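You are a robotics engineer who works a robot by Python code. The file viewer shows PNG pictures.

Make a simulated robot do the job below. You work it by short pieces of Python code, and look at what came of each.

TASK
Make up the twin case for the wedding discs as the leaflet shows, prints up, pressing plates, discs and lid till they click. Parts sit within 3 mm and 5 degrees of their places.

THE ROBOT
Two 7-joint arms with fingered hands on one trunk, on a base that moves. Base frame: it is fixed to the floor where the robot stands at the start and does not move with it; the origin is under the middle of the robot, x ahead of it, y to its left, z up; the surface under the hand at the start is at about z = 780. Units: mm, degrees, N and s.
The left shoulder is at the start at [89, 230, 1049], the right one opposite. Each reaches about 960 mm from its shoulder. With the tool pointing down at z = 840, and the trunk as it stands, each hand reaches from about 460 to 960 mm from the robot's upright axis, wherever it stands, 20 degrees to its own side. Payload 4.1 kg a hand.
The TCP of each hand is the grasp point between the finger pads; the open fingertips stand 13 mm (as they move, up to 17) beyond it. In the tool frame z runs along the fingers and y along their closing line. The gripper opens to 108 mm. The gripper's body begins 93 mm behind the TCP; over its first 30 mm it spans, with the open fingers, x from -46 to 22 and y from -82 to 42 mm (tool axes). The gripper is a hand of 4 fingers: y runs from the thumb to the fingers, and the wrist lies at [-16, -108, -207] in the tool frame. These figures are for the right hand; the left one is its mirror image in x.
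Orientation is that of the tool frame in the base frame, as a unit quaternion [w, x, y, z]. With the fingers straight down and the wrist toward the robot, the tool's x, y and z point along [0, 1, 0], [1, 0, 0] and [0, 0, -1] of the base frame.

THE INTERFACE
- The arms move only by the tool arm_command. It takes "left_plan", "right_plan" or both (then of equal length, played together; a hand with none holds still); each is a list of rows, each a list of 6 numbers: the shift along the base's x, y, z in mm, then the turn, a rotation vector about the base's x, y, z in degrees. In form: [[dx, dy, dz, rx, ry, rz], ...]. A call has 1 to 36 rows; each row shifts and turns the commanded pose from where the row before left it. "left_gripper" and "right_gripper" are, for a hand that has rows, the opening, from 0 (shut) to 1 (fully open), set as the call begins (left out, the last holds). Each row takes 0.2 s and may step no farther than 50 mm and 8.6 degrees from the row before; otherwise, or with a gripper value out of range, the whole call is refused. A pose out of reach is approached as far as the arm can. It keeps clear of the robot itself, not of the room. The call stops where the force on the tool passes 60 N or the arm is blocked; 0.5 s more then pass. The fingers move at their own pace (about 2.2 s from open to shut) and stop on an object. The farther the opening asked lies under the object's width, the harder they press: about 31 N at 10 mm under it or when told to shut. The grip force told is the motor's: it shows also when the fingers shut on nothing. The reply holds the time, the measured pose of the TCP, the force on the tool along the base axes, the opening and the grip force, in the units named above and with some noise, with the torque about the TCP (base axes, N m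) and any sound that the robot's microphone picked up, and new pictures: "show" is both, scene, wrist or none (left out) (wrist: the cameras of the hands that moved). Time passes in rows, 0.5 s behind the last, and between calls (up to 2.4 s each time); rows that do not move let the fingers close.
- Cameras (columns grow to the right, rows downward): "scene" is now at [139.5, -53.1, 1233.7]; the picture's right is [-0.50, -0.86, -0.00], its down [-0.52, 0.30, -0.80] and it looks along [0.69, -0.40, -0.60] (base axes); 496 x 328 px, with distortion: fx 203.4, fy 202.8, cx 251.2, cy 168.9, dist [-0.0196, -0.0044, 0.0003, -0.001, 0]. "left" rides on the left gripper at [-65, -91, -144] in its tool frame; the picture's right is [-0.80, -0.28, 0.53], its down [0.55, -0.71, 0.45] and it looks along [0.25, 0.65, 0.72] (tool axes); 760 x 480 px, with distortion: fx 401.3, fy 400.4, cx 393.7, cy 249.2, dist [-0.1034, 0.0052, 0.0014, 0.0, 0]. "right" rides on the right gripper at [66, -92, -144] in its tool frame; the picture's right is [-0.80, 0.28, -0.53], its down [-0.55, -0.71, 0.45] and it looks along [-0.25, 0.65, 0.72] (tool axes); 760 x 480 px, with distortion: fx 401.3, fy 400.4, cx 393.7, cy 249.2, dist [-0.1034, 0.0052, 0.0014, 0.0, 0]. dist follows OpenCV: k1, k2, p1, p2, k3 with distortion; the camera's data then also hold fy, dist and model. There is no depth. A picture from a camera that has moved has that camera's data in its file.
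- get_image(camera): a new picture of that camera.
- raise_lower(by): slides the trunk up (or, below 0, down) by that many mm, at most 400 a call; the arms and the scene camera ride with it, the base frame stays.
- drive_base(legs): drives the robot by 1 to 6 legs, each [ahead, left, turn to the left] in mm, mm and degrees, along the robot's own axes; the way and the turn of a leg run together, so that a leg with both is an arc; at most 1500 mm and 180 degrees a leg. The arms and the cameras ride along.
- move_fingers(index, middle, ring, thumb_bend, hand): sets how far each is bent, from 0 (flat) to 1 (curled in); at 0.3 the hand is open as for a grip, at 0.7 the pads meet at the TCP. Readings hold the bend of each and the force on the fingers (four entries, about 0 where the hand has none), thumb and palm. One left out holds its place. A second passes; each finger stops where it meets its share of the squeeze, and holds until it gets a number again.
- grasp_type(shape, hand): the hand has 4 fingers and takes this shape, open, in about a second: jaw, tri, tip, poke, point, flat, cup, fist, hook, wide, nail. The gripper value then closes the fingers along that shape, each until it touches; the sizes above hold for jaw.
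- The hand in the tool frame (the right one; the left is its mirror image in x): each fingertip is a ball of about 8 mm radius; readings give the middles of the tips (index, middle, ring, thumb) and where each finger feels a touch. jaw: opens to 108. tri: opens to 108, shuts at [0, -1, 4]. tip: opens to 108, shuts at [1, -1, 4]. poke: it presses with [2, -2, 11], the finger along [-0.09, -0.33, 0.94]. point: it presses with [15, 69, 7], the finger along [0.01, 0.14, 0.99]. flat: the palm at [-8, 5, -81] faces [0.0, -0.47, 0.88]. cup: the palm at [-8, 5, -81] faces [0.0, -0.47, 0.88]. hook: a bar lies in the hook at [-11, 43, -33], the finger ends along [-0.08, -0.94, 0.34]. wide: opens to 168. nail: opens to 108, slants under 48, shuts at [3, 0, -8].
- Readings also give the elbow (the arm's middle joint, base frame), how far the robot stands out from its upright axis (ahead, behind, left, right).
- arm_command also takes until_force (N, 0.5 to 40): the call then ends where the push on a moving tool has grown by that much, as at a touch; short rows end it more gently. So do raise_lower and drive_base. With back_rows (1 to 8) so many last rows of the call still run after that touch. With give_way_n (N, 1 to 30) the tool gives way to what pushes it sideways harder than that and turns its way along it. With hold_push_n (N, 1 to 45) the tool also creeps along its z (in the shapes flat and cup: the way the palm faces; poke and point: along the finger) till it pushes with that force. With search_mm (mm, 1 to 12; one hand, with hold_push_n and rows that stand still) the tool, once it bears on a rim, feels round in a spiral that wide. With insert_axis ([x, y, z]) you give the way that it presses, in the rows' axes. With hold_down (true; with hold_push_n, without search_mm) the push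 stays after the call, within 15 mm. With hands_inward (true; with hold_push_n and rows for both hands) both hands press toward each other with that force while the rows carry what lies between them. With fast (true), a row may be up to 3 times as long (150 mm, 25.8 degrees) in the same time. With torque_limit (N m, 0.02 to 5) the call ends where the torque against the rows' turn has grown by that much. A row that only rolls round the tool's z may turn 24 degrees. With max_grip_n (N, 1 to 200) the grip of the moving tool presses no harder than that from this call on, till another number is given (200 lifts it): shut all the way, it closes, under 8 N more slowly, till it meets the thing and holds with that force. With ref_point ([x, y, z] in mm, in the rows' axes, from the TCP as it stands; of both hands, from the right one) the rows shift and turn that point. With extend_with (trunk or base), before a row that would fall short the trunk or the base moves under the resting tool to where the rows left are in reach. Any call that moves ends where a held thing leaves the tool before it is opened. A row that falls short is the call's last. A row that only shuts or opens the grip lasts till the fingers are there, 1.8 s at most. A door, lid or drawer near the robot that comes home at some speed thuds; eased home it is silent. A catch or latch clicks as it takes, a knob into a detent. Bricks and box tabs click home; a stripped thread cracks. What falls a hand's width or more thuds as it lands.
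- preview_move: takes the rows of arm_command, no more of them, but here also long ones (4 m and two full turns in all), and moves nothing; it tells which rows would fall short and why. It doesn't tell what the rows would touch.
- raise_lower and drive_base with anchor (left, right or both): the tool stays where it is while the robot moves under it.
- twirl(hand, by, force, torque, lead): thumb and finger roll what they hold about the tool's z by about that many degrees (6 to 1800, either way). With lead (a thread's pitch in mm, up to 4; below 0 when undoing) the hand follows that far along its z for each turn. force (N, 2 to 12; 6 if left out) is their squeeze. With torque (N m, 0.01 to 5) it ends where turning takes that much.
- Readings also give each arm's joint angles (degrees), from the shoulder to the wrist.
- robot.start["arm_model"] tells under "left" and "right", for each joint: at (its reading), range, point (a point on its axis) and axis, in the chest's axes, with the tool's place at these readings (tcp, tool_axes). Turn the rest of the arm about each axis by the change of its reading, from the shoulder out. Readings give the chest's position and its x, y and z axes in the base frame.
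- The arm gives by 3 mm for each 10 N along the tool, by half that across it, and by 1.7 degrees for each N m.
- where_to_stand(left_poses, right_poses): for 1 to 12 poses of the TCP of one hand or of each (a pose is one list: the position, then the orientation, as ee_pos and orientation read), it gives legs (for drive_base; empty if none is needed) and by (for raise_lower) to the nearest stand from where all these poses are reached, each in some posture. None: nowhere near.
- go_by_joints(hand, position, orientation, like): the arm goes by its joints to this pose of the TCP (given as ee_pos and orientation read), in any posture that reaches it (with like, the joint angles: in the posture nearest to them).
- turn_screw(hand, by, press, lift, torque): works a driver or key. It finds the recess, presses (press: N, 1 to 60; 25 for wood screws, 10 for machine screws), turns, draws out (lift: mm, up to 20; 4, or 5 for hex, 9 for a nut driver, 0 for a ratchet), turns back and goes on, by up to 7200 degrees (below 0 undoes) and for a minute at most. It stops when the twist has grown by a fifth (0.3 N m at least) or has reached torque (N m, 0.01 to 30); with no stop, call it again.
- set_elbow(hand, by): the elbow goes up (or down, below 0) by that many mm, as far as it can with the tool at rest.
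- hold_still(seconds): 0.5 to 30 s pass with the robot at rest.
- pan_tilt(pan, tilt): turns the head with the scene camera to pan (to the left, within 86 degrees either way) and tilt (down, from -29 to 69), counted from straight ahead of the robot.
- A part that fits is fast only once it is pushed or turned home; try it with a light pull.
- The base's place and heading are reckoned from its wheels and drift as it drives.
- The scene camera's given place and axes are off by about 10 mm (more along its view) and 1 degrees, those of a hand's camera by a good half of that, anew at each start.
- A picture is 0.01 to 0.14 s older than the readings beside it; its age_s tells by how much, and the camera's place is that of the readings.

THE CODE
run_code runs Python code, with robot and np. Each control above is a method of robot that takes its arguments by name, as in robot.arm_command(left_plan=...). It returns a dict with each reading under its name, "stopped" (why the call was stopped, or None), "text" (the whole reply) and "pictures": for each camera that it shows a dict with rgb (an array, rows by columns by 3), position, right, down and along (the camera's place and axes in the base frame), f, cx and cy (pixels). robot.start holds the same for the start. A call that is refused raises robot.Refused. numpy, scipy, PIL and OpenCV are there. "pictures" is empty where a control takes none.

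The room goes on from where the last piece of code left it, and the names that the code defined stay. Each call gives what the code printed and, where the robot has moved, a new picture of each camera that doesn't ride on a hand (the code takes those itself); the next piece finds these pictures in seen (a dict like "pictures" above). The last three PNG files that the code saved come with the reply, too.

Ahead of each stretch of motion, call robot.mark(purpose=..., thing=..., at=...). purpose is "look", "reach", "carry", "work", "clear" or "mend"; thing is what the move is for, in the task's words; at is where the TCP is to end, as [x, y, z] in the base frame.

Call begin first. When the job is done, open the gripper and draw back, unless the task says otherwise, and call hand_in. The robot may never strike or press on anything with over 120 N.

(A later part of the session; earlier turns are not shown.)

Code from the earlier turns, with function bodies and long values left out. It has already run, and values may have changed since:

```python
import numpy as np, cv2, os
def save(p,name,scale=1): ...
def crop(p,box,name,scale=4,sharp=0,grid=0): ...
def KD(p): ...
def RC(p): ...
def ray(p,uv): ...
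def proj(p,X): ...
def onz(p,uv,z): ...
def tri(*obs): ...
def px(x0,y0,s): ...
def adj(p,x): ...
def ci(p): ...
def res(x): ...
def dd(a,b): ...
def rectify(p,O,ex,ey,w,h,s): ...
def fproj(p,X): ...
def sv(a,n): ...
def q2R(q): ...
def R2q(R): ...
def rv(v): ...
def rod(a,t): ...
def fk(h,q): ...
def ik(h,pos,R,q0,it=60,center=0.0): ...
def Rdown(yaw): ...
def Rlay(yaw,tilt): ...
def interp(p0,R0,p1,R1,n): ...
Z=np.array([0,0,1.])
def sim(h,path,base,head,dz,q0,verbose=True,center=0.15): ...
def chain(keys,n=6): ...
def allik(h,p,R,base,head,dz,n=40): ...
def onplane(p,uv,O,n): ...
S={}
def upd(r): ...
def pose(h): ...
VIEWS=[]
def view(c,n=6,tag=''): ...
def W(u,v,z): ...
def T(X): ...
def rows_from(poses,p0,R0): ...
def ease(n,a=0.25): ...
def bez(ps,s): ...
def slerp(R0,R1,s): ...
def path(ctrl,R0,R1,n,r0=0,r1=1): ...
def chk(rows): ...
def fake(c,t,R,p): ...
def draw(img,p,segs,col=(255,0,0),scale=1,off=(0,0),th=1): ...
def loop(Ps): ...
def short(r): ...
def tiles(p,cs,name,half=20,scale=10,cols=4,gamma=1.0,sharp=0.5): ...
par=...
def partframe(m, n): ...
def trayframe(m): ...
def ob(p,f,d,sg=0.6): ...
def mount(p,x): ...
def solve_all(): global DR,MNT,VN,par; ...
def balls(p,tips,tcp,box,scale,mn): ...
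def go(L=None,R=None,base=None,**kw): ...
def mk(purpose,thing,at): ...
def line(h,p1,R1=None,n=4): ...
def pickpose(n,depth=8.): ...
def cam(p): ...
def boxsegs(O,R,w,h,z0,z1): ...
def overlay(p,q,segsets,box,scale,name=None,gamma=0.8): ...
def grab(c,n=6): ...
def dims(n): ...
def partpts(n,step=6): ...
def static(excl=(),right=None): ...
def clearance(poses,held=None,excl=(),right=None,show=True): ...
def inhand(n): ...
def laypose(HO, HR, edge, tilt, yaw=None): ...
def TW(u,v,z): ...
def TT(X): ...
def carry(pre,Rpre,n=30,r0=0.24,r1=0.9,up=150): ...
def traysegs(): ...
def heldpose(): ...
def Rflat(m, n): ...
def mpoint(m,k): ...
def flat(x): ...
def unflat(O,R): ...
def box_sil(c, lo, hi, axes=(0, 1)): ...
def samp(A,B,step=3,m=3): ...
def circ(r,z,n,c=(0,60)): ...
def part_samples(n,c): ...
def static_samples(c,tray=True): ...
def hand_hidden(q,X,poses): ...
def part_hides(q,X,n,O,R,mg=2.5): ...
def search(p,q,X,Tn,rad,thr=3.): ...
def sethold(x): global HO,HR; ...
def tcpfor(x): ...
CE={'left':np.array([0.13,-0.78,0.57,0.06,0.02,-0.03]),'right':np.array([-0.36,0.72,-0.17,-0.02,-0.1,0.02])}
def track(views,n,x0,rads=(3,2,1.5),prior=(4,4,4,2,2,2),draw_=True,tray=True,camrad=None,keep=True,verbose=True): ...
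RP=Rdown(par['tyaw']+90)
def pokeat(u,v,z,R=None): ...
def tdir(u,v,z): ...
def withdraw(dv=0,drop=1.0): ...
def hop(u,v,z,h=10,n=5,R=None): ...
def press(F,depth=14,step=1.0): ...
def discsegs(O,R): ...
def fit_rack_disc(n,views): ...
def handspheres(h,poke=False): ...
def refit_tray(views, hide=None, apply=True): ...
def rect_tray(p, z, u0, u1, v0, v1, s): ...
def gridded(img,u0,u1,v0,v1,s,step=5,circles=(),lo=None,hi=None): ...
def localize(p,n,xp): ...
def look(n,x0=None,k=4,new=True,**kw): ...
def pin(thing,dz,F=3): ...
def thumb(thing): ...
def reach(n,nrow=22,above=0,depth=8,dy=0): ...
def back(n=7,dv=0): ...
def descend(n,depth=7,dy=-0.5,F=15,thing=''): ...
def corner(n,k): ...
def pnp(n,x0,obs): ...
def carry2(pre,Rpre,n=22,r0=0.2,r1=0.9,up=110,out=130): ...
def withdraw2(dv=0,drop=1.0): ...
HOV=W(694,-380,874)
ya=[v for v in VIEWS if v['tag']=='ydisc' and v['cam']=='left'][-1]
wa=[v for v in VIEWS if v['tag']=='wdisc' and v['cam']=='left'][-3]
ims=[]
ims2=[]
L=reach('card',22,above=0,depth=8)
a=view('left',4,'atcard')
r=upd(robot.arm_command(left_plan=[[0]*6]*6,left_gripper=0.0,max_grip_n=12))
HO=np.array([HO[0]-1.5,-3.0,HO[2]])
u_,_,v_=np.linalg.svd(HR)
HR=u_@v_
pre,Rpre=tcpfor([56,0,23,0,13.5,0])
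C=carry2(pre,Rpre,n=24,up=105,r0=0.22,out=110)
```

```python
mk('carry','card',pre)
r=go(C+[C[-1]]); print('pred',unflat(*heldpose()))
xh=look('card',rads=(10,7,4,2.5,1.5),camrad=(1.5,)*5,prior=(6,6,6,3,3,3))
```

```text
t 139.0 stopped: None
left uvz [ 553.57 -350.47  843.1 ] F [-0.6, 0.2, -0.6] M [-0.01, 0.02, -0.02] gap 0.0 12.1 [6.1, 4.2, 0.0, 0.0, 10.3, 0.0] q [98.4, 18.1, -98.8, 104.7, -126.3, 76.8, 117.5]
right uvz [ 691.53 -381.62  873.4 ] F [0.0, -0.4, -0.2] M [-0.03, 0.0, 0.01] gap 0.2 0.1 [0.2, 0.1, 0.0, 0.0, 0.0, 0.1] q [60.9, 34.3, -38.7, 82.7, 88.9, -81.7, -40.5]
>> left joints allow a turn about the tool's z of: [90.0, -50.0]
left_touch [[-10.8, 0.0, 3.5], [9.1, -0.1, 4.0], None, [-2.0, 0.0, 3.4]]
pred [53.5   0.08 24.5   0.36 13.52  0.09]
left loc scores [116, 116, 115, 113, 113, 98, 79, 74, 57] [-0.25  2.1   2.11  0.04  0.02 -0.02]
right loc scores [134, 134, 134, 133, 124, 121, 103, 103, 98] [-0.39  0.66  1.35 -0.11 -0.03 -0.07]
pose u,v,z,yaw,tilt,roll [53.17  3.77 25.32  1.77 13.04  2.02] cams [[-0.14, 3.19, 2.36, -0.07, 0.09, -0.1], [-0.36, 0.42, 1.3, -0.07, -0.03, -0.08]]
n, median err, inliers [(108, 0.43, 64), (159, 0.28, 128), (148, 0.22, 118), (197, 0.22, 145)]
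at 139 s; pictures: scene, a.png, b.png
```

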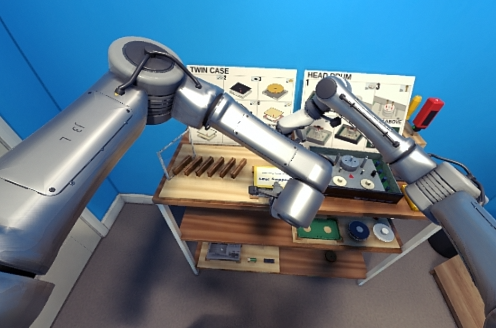

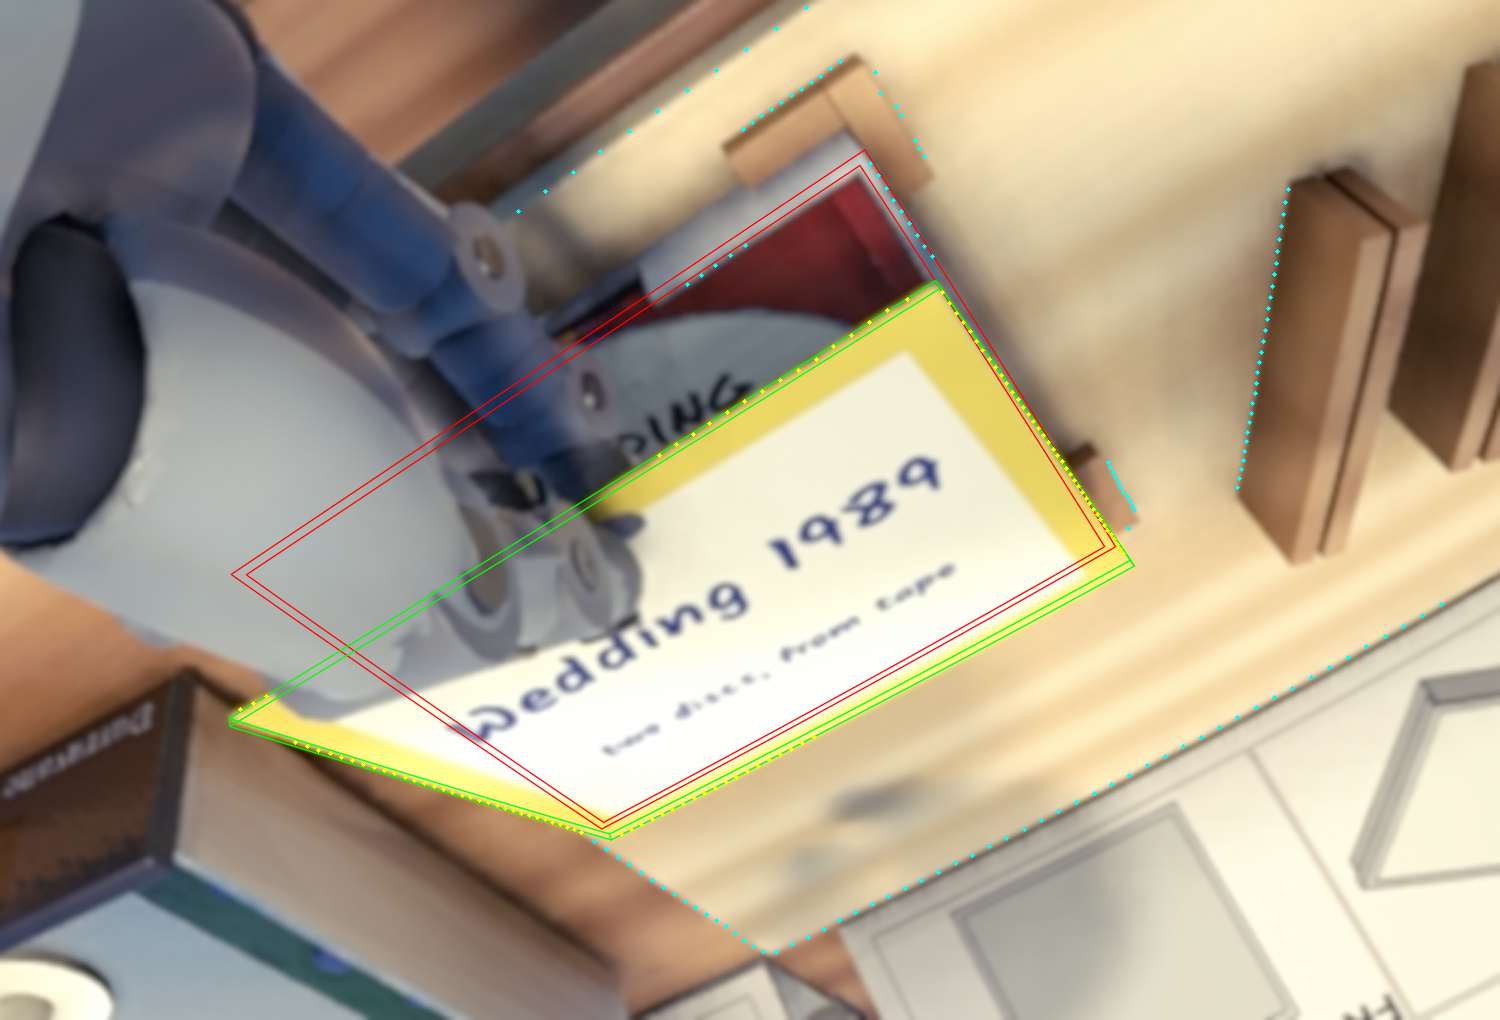

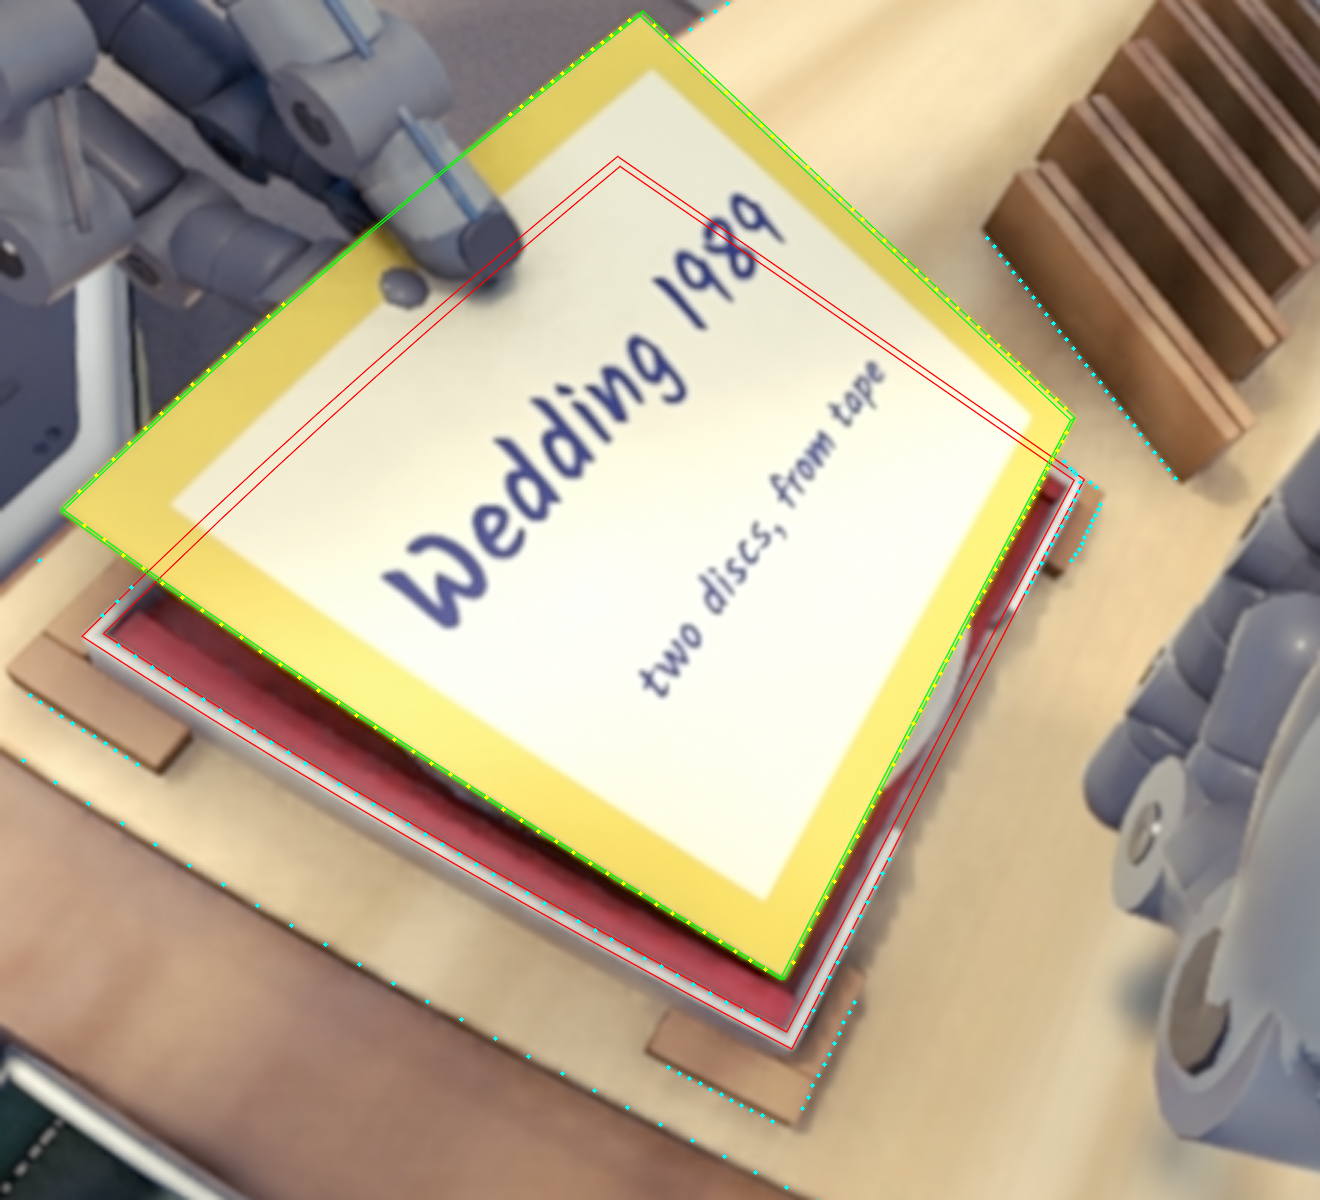

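```python
sethold(xh)
t,R=tcpfor([57,0,16.8,0,13.8,0]); print(TT(t)); mk('carry','card',t)
r=go(line('left',t,R,3)+[(t,R)]); print('pred',unflat(*heldpose()))
xh=look('card',rads=(6,4,2.5,1.5),camrad=(1.5,)*4,prior=(4,4,4,2,2,2))
a,b=VIEWS[-2:]
for cw,ch in [(136.6,120.2),(136.6,121),(137.3,121),(136,121),(136,120.2),(137.3,120.2)]:
    par['CW'],par['CH']=cw,ch; print(cw,ch); track([a,b],'card',xh,rads=(2,1.5),camrad=(1.5,1.5),draw_=False,keep=False)
```

```text
[-52.69  -2.31  43.84]
t 140.3 stopped: None
left uvz [ 558.1  -351.53  836.3 ] F [-0.3, 0.5, 0.2] M [-0.01, -0.02, 0.03] gap 0.0 12.2 [6.1, 4.2, 0.0, 0.0, 10.3, 0.0] q [97.4, 19.4, -98.8, 104.8, -127.6, 74.3, 116.7]
right uvz [ 691.63 -381.6   873.4 ] F [0.2, -0.5, 0.0] M [-0.03, 0.01, 0.0] gap 0.2 0.1 [0.0, 0.0, 0.1, 0.0, 0.0, 0.1] q [60.9, 34.3, -38.7, 82.7, 88.9, -81.7, -40.5]
>> left joints allow a turn about the tool's z of: [90.0, -50.0]
left_touch [[-10.7, -0.5, 4.6], [8.4, 0.8, 4.2], None, [-2.3, -0.8, 2.5]]
pred [57.45 -0.84 17.01 -0.07 13.8   0.19]
left loc scores [114, 113, 112, 102, 94, 94, 74, 71, 64] [ 0.44  2.94  0.02 -0.05 -0.02 -0.2 ]
right loc scores [131, 131, 131, 130, 124, 123, 109, 108, 82] [-0.5   0.33  1.12 -0.04 -0.04 -0.07]
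pose u,v,z,yaw,tilt,roll [57.64  0.25 17.9   0.01 13.11  0.27] cams [[0.57, 3.55, -0.02, -0.15, 0.01, -0.23], [-0.56, 0.25, 1.19, -0.03, -0.05, -0.09]]
n, median err, inliers [(134, 0.17, 113), (160, 0.23, 125), (149, 0.13, 147), (190, 0.24, 148)]
136.6 120.2
pose u,v,z,yaw,tilt,roll [57.56  0.25 18.04 -0.01 13.    0.21] cams [[0.77, 3.77, -0.09, -0.21, 0.03, -0.24], [-0.65, 0.32, 1.2, -0.04, -0.06, -0.1]]
n, median err, inliers [(121, 0.14, 117), (159, 0.18, 126), (149, 0.11, 146), (191, 0.22, 149)]
136.6 121
pose u,v,z,yaw,tilt,roll [57.64  0.25 17.95 -0.03 13.03  0.22] cams [[0.75, 3.79, -0.13, -0.21, 0.02, -0.25], [-0.63, 0.32, 1.27, -0.05, -0.05, -0.1]]
n, median err, inliers [(124, 0.12, 121), (158, 0.2, 127), (123, 0.11, 121), (191, 0.24, 148)]
137.3 121
pose u,v,z,yaw,tilt,roll [57.82  0.76 17.54  0.03 13.01  0.1 ] cams [[0.67, 3.82, -0.37, -0.18, -0.02, -0.29], [-0.57, 0.38, 1.63, -0.08, -0.04, -0.09]]
n, median err, inliers [(106, 0.26, 75), (159, 0.22, 123), (132, 0.19, 128), (191, 0.28, 143)]
136 121
pose u,v,z,yaw,tilt,roll [57.55  0.18 18.01 -0.01 13.19  0.34] cams [[0.6, 3.36, -0.1, -0.13, -0.0, -0.25], [-0.56, 0.59, 1.32, -0.08, -0.03, -0.11]]
n, median err, inliers [(120, 0.08, 117), (159, 0.18, 122), (122, 0.12, 120), (192, 0.32, 163)]
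136 120.2
pose u,v,z,yaw,tilt,roll [57.56  0.17 18.   -0.01 13.2   0.34] cams [[0.59, 3.36, -0.09, -0.13, -0.0, -0.25], [-0.55, 0.58, 1.32, -0.08, -0.03, -0.11]]
n, median err, inliers [(121, 0.09, 117), (158, 0.18, 122), (149, 0.11, 147), (192, 0.32, 163)]
137.3 120.2
pose u,v,z,yaw,tilt,roll [57.55  0.57 17.98  0.04 12.85  0.03] cams [[0.8, 3.94, -0.09, -0.24, 0.04, -0.26], [-0.64, 0.22, 1.14, -0.02, -0.07, -0.08]]
n, median err, inliers [(118, 0.41, 73), (159, 0.18, 128), (148, 0.17, 135), (191, 0.23, 150)]
at 140 s; pictures: scene, a.png, b.png
```

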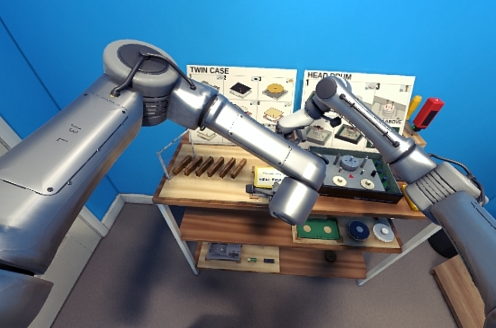

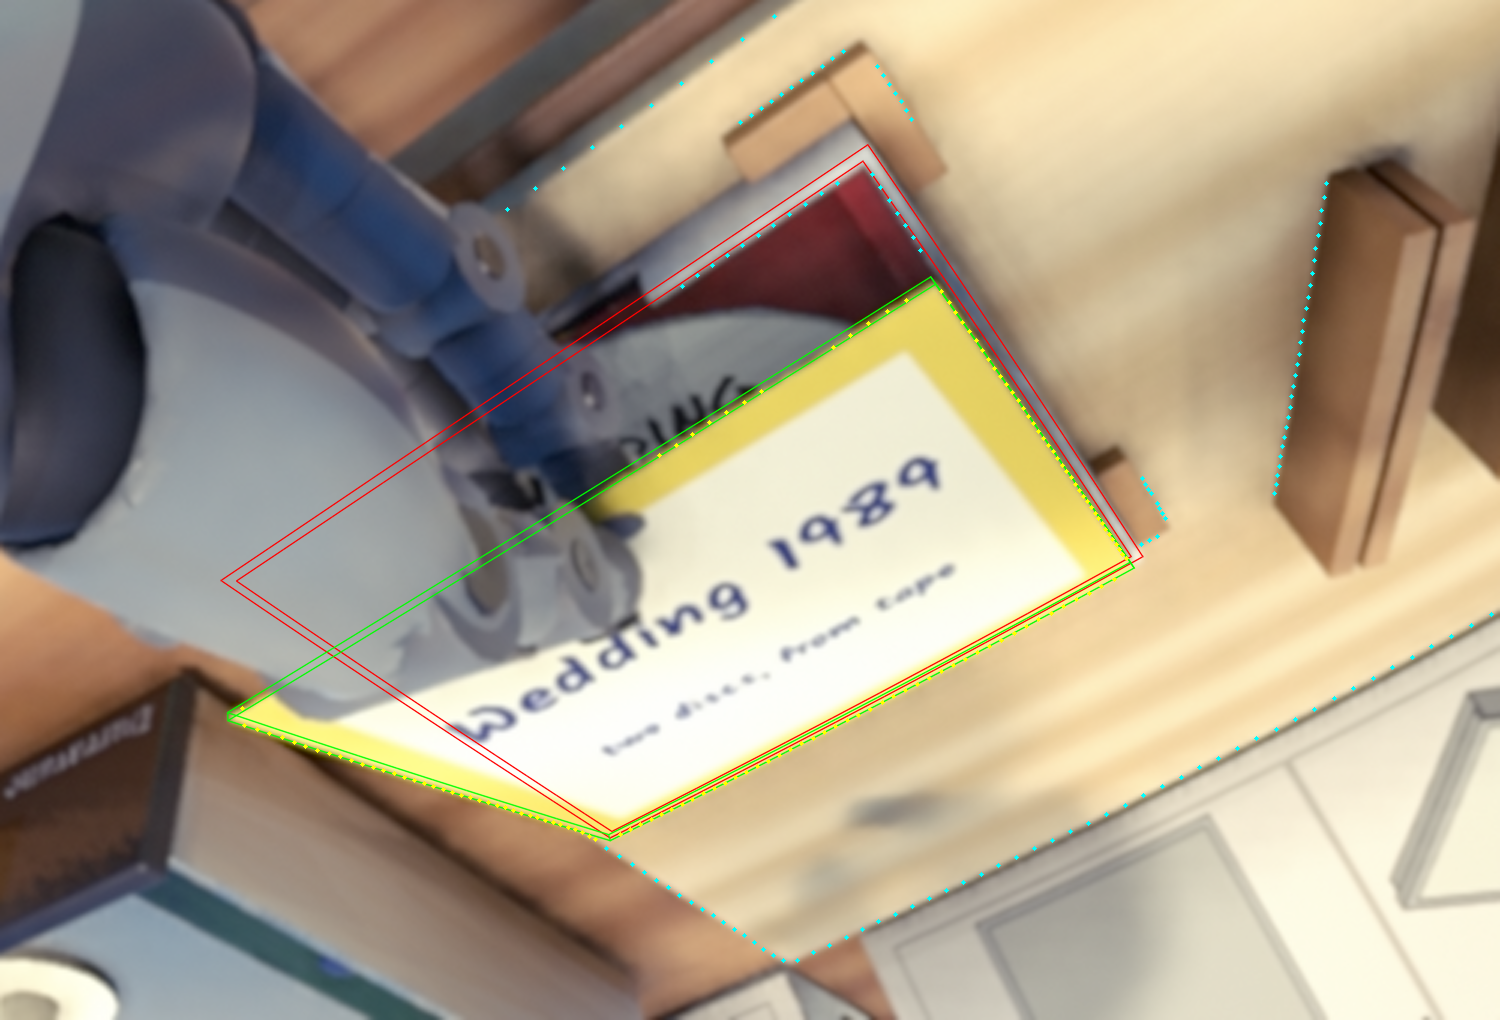

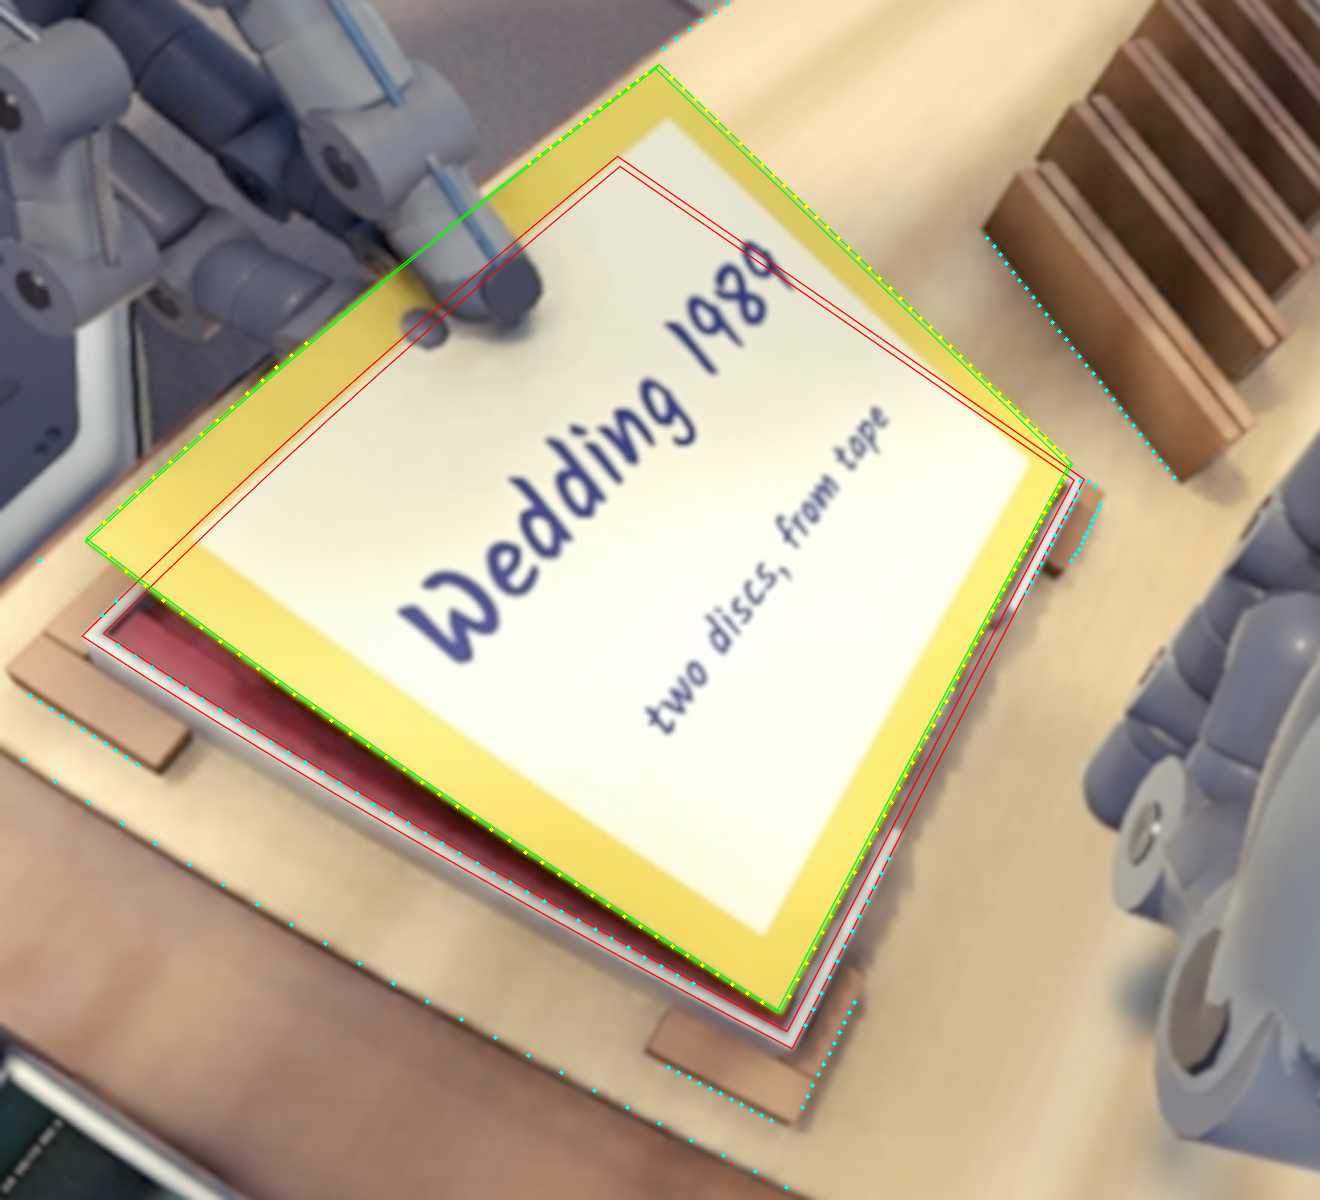

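```python
par['CW'],par['CH']=136.,120.2
xh=np.array([57.56,0.17,18.,-0.01,13.2,0.34]); sethold(xh)
seq=[[57.8,0.1,16.3,0,13.5,0.2],[58.1,0.1,14.3,0,13.8,0.1],[58.4,0.1,12.6,0,14.1,0.1],[58.5,0.1,12.4,0,14.1,0.1]]
L=[tcpfor(x) for x in seq]; print(TT(L[-1][0])); mk('carry','card',L[-1][0])
r=go(L,until_force=5); print('pred',unflat(*heldpose()))
xh=look('card',x0=[58.5,0.1,13,0,13.9,0.1],rads=(4,2.5,1.5),camrad=(1.5,)*3,prior=(4,4,4,2,2,2))
```

```text
[-50.88  -3.11  40.17]
t 141.6 stopped: None
left uvz [ 559.41 -350.25  832.6 ] F [-0.5, 0.7, 0.0] M [0.04, 0.02, 0.03] gap 0.0 12.7 [6.1, 4.2, 0.1, 0.0, 10.3, 0.0] q [96.8, 19.8, -98.6, 104.4, -127.1, 73.3, 116.0]
right uvz [ 692.92 -381.77  873.7 ] F [0.0, -0.4, -0.2] M [0.02, -0.01, 0.01] gap 0.2 0.0 [0.1, 0.0, 0.0, 0.0, 0.0, 0.0] q [60.9, 34.3, -38.7, 82.7, 88.9, -81.7, -40.5]
>> left joints allow a turn about the tool's z of: [90.0, -60.0]
left_touch [[-8.8, 0.6, 3.6], [9.1, 1.0, 4.7], None, [-2.2, 0.7, 3.2]]
pred [58.31  1.59 12.04  0.07 14.37 -0.19]
left loc scores [121, 121, 116, 114, 113, 112, 111, 100, 66] [-3.35  2.11  1.99 -0.17 -0.14 -0.02]
right loc scores [147, 147, 147, 147, 143, 138, 117, 98, 96] [-0.5   0.34  1.12 -0.05 -0.05 -0.06]
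pose u,v,z,yaw,tilt,roll [58.02  0.94 11.91  0.03 14.04 -0.12] cams [[-3.41, 1.92, 2.01, -0.17, -0.14, 0.01], [-0.44, 0.69, 0.96, -0.07, -0.03, -0.08]]
n, median err, inliers [(117, 0.22, 108), (148, 0.16, 134), (145, 0.18, 136), (210, 0.3, 155)]
at 142 s; pictures: scene, a.png, b.png
```

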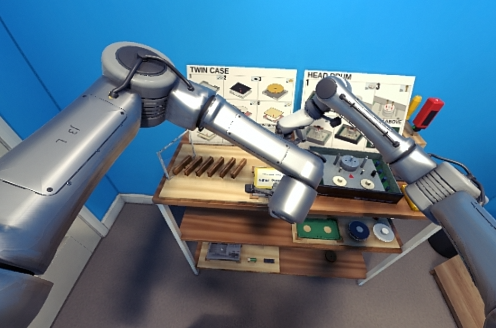

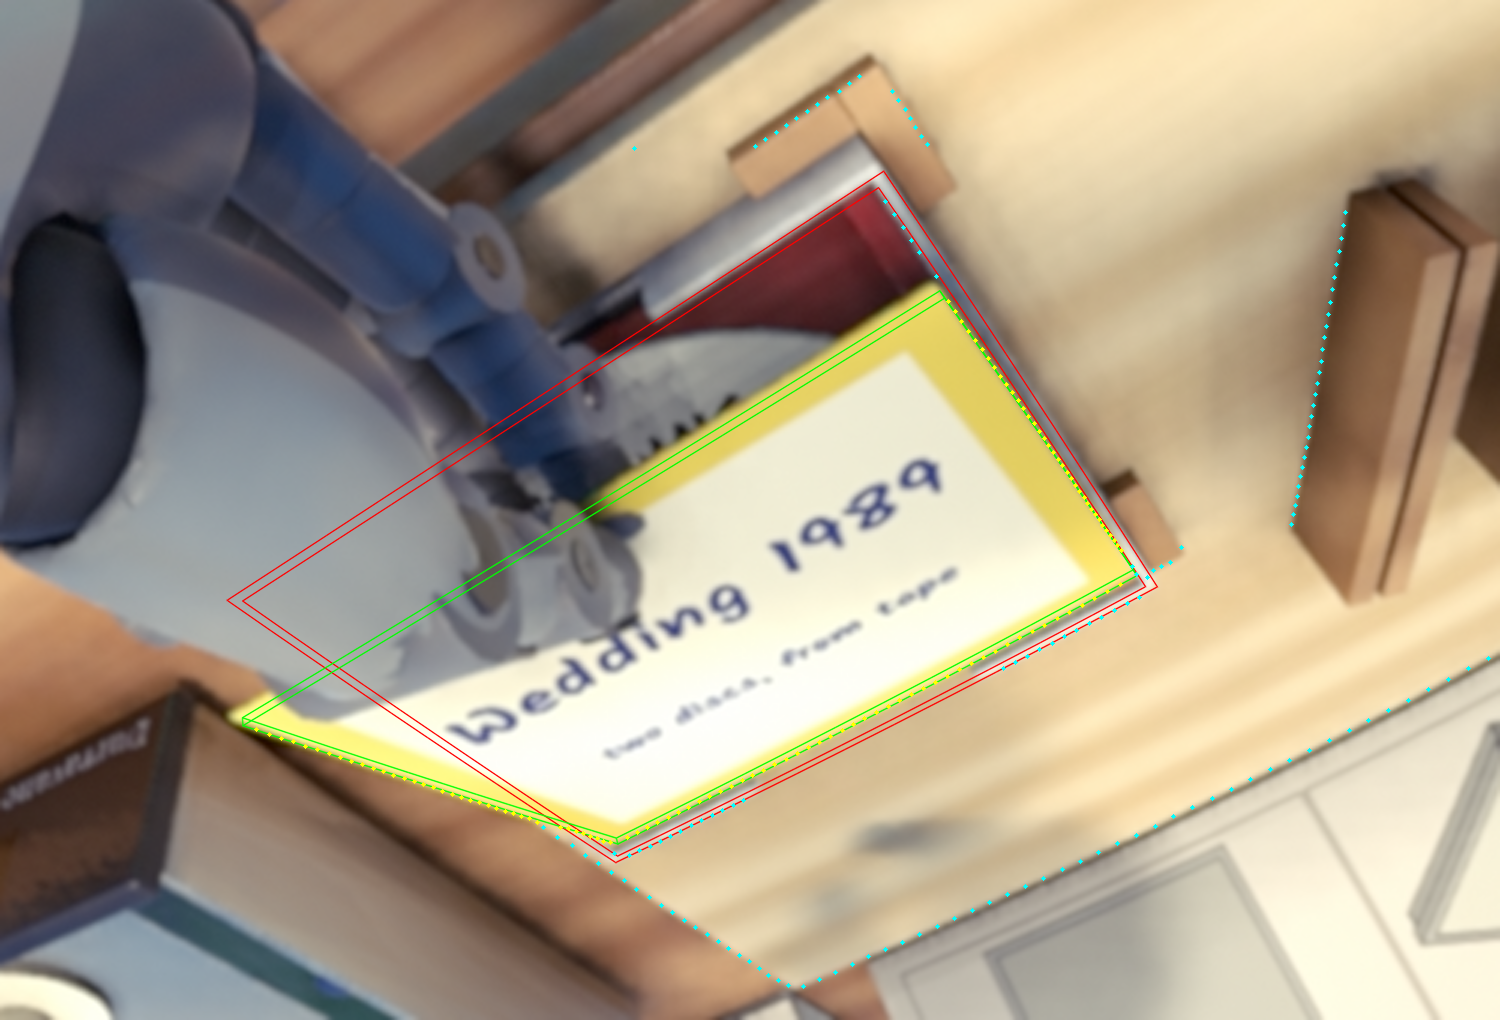

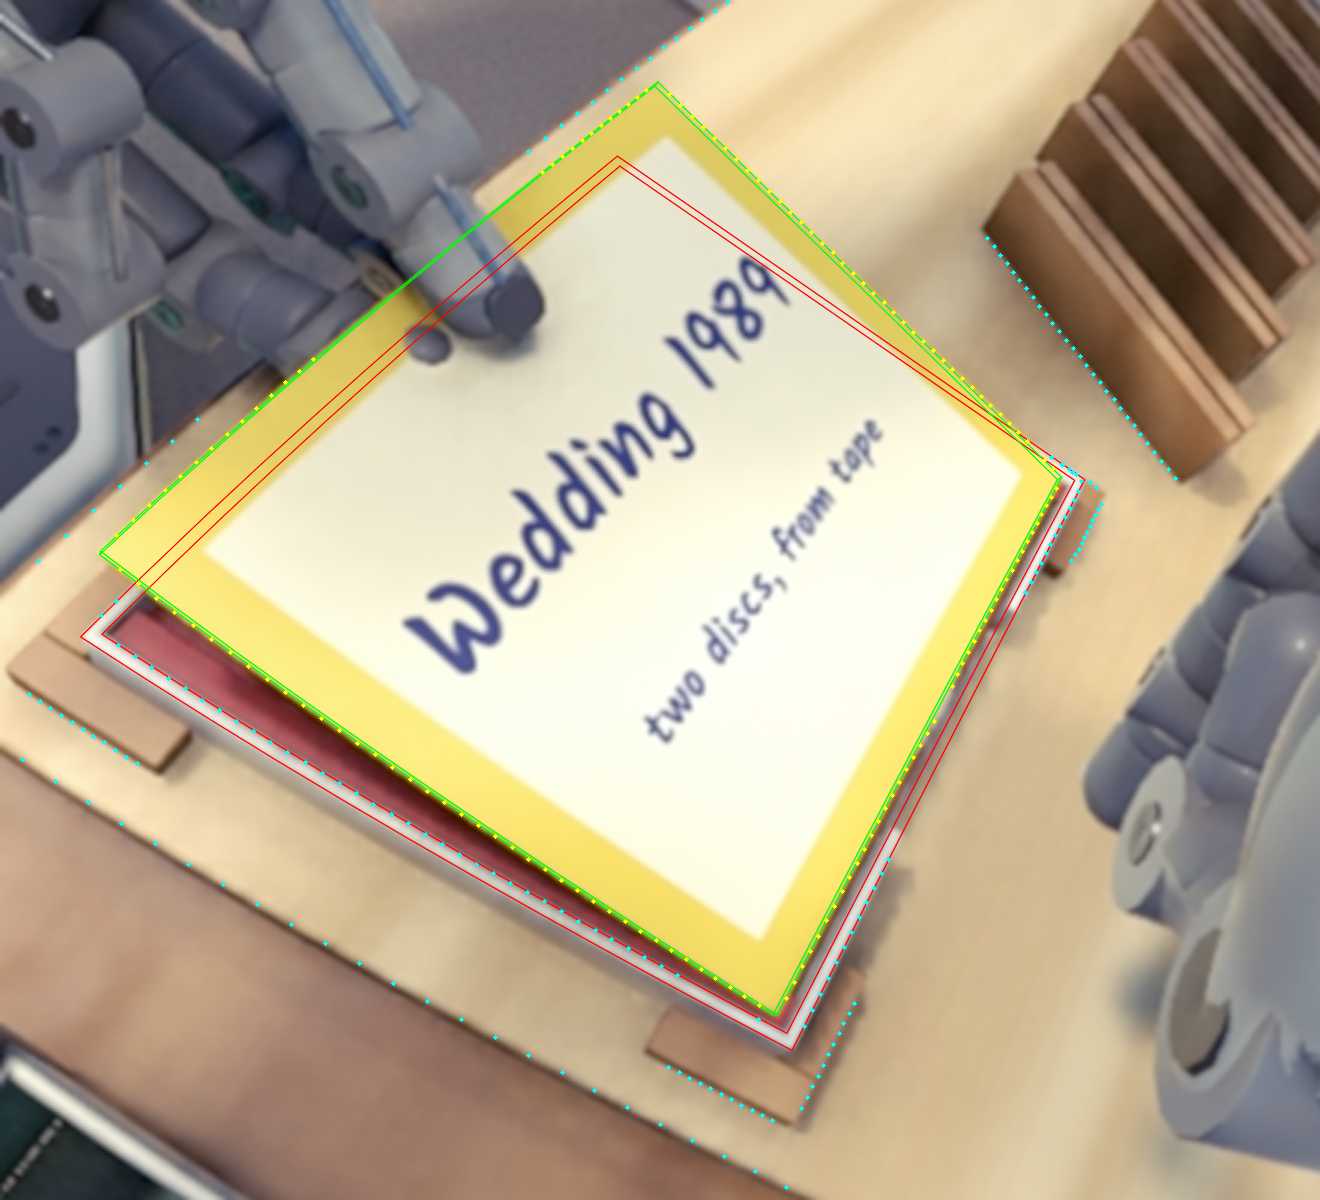

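```python
a,b=VIEWS[-2:]; CE['left']=np.array([0.0,2.4,0.5,-0.1,0,-0.2])
xh=track([a,b],'card',xh,rads=(3,2,1.5),camrad=(3,2,1.5),draw_=False)
sethold(xh)
t,R=tcpfor([60.9,0.1,xh[2]-0.5,0,xh[4]+0.1,0])
pr,Rr=pose('right'); g,_=pokeat(47,1.5,22)
mk('carry','card',t)
r=go(line('left',t,R,6),path([pr,g+Z*30,g],Rr,RP,6)); print('pred',unflat(*heldpose()))
xh=look('card',x0=[60.5,0.3,12.6,0,14,0],rads=(4,2.5,1.5),camrad=(1.5,)*3,prior=(4,4,4,2,2,2))
```

```text
pose u,v,z,yaw,tilt,roll [58.16  0.76 12.37 -0.07 13.76  0.11] cams [[0.01, 1.87, 1.04, -0.21, -0.06, -0.3], [-0.34, 0.54, 1.12, -0.06, -0.0, -0.11]]
n, median err, inliers [(132, 0.12, 122), (171, 0.23, 121), (148, 0.21, 140), (208, 0.29, 156)]
t 143.3 stopped: None
left uvz [ 561.27 -349.85  832.2 ] F [-0.6, 0.1, -0.1] M [0.07, -0.03, 0.0] gap 0.0 12.6 [6.1, 4.2, 0.1, 0.1, 10.2, 0.0] q [96.6, 19.8, -98.6, 103.9, -127.1, 73.0, 115.5]
right uvz [ 660.06 -344.92  827.5 ] F [-0.5, 0.5, 0.9] M [0.01, -0.01, -0.01] gap 0.2 0.1 [0.0, 0.0, 0.1, 0.0, 0.1, 0.0] q [56.1, 31.9, -41.7, 88.7, 83.5, -77.1, -35.7]
>> left joints allow a turn about the tool's z of: [90.0, -60.0]
>> right joints allow a turn about the tool's z of: [60.0, -90.0]
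left_touch [[-8.2, -0.4, 3.4], [8.8, 1.2, 4.1], None, [-1.6, 0.2, 3.1]]
pred [60.02  1.14 11.97 -0.07 13.76  0.11]
left loc scores [103, 94, 89, 86, 84, 83, 76, 70, 62] [ 0.85  2.52 -0.47 -0.01  0.01 -0.34]
right loc scores [71, 71, 71, 70, 70, 70, 49, 43, 39] [-0.94  1.3   0.19  0.06 -0.1  -0.1 ]
pose u,v,z,yaw,tilt,roll [60.77 -0.09 12.21 -0.15 13.57  0.38] cams [[0.75, 2.66, -0.44, -0.02, -0.01, -0.39], [-0.81, 1.75, 0.09, 0.07, -0.07, -0.14]]
n, median err, inliers [(118, 0.19, 99), (160, 0.27, 109), (97, 0.15, 95), (93, 0.19, 89)]
at 143 s; pictures: scene, a.png, b.png
```

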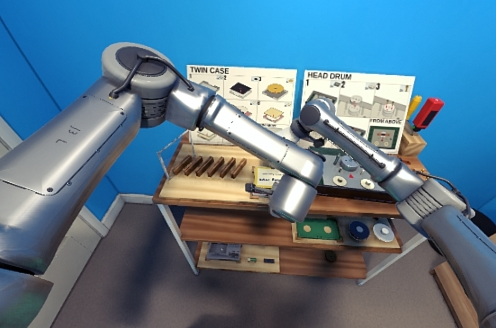

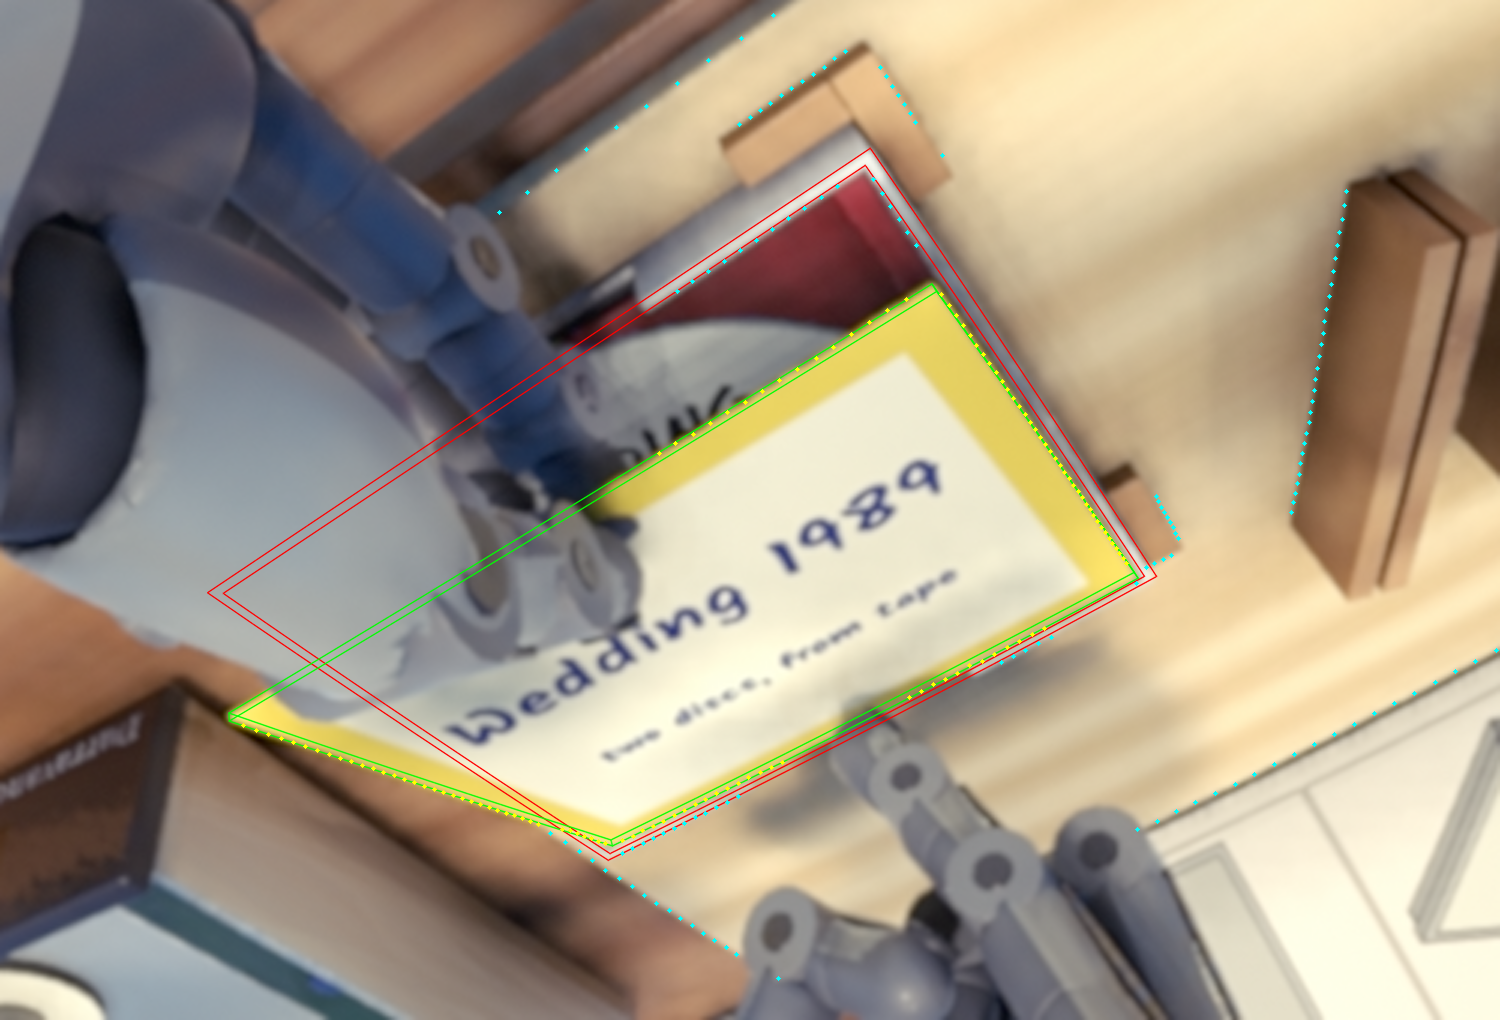

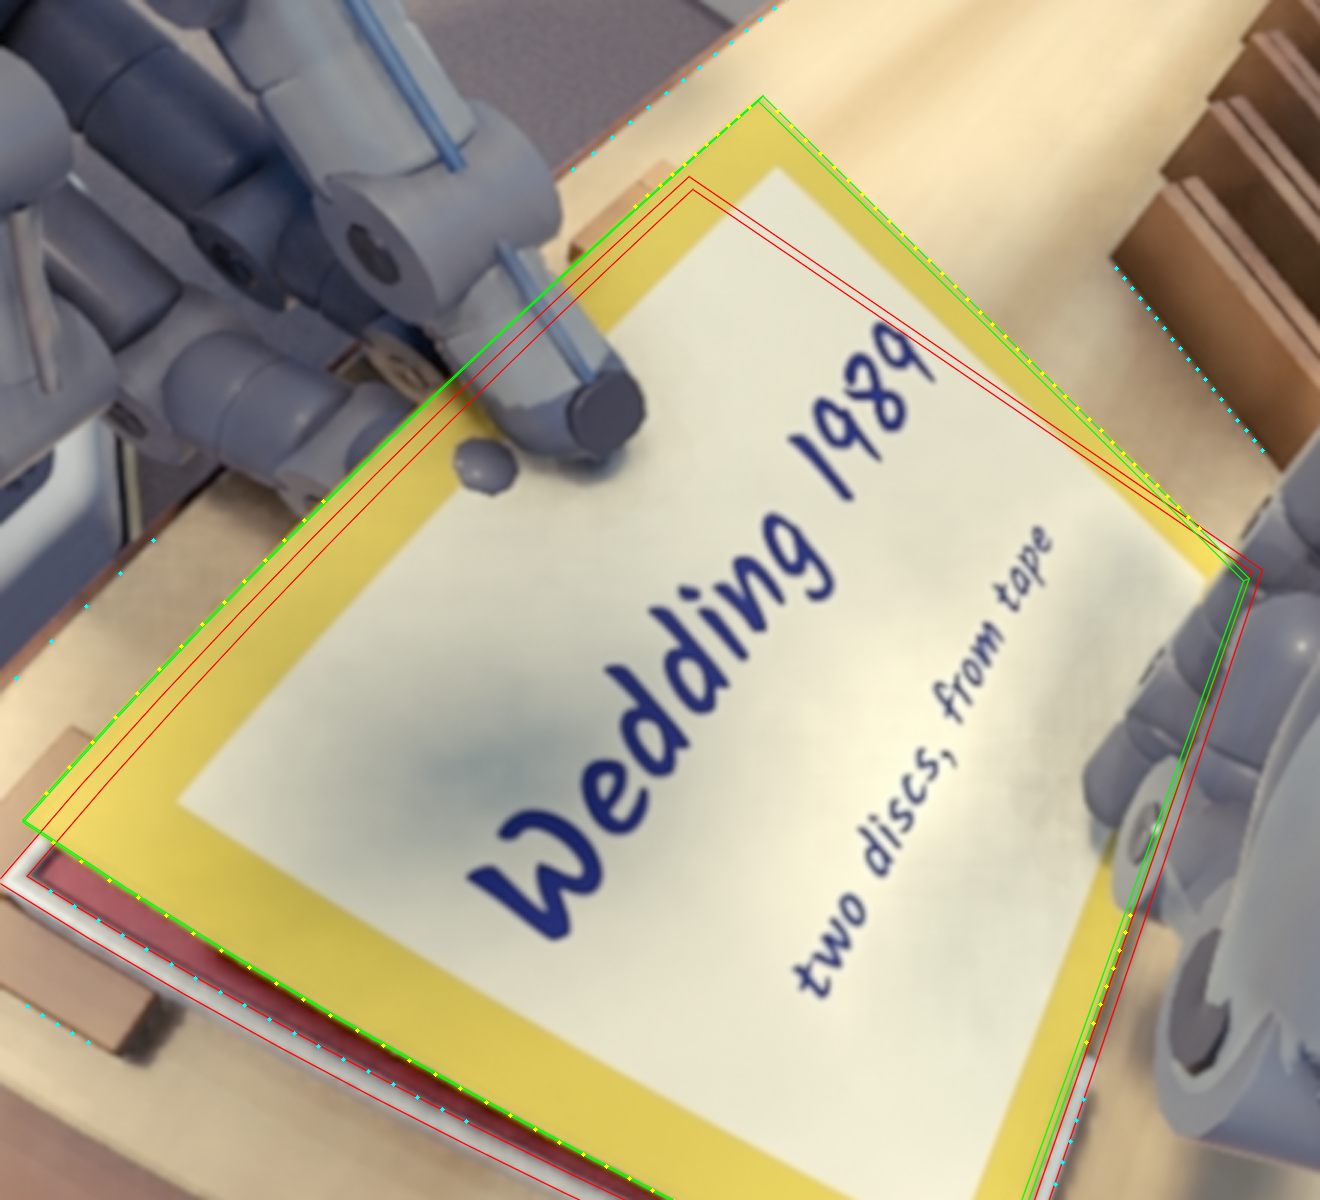

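```python
r=pin('card',4.5,F=2.5); r=thumb('card')
xh=look('card',x0=xh+[-0.2,0,0,0,0.9,0],rads=(4,2.5,1.5),camrad=(1.5,)*3,prior=(4,4,4,2,2,2),draw_=False)
if abs(xh[1])<1.0 and xh[0]>59.5:
    L=withdraw2(0,1.3); mk('clear','card',L[-1][0]); r=go(L)
    xh=look('card',x0=[60.3,0,12.6,0,0,0],rads=(3,2,1.5),camrad=(1.5,)*3,prior=(4,4,4,2,2,2))
```

```text
t 144.8 stopped: None
left uvz [ 561.27 -349.85  832.2 ] F [-1.0, -0.2, -0.5] M [0.02, -0.02, 0.0] gap 0.0 12.0 [5.1, 4.6, 0.0, 0.0, 9.4, 0.1] q [96.6, 19.8, -98.6, 103.8, -127.0, 73.0, 115.5]
right uvz [ 661.15 -346.28  821.8 ] F [0.0, 0.4, 2.5] M [-0.01, 0.02, 0.01] gap 0.2 0.1 [2.7, 0.0, 0.0, 0.0, 0.1, 0.0] q [55.8, 31.7, -41.9, 88.3, 83.2, -76.8, -36.2]
>> right joints allow a turn about the tool's z of: [60.0, -90.0]
left_touch [[-8.2, -0.4, 4.3], [9.5, 0.8, 4.5], None, [-2.2, 0.4, 3.8]]
right_touch [[6.0, 2.8, 12.4], None, None, None]
tip [47.34  3.23 17.74]
t 146.1 stopped: None
left uvz [ 561.59 -349.87  832.2 ] F [0.7, 0.1, 0.2] M [0.03, 0.03, 0.01] gap 8.3 0.1 [0.1, 0.1, 0.1, 0.0, 0.1, 0.0] q [96.6, 19.9, -98.6, 103.8, -127.1, 73.0, 115.5]
right uvz [ 660.98 -346.02  819.2 ] F [-1.5, -0.2, 0.3] M [0.0, 0.01, -0.02] gap 0.2 0.2 [0.1, 0.0, 0.0, 0.0, 0.0, 0.1] q [55.7, 31.7, -41.9, 88.3, 83.2, -76.8, -36.1]
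left loc scores [114, 112, 93, 93, 88, 84, 83, 83, 58] [ 0.89  2.71 -0.55 -0.05  0.02 -0.37]
right loc scores [71, 71, 70, 69, 55, 54, 42, 33, 30] [-0.37  0.37  0.55 -0.02 -0.   -0.01]
pose u,v,z,yaw,tilt,roll [60.51 -0.52 12.26 -0.21 14.46  0.35] cams [[0.85, 2.68, -0.5, -0.07, 0.02, -0.39], [-0.18, 0.8, 0.49, -0.02, 0.03, -0.02]]
n, median err, inliers [(115, 0.3, 93), (156, 0.21, 120), (102, 0.15, 91), (84, 0.15, 72)]
t 148.8 stopped: None
left uvz [ 514.72 -351.15  830.1 ] F [-0.2, -0.4, 0.7] M [0.02, -0.04, -0.01] gap 10.3 0.1 [0.0, 0.0, 0.1, 0.1, 0.0, 0.0] q [97.6, 17.6, -98.3, 110.3, -127.5, 78.1, 122.5]
right uvz [ 661.15 -347.42  817.9 ] F [0.4, 0.5, 0.8] M [0.0, 0.03, -0.02] gap 0.2 0.1 [1.4, 0.1, 0.0, 0.1, 0.0, 0.1] q [55.8, 31.9, -41.7, 88.4, 83.4, -77.0, -36.2]
>> left joints allow a turn about the tool's z of: [80.0, -50.0]
right_touch [[5.1, 2.0, 11.8], None, None, None]
left loc scores [200, 199, 177, 155, 154, 152, 151, 123, 121] [-0.38  1.64  1.55 -0.05 -0.05 -0.2 ]
right loc scores [149, 149, 146, 145, 127, 123, 104, 96, 92] [-0.85 -0.83 -0.2   0.16  0.15  0.  ]
pose u,v,z,yaw,tilt,roll [60.65 -0.25 12.4   0.05  0.06  0.15] cams [[-0.49, 1.76, 1.83, -0.05, -0.02, -0.23], [-0.79, -0.99, -0.39, 0.22, 0.16, -0.01]]
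n, median err, inliers [(110, 0.14, 100), (225, 0.15, 172), (96, 0.15, 92), (199, 0.17, 158)]
at 149 s; pictures: scene, a.png, b.png
```

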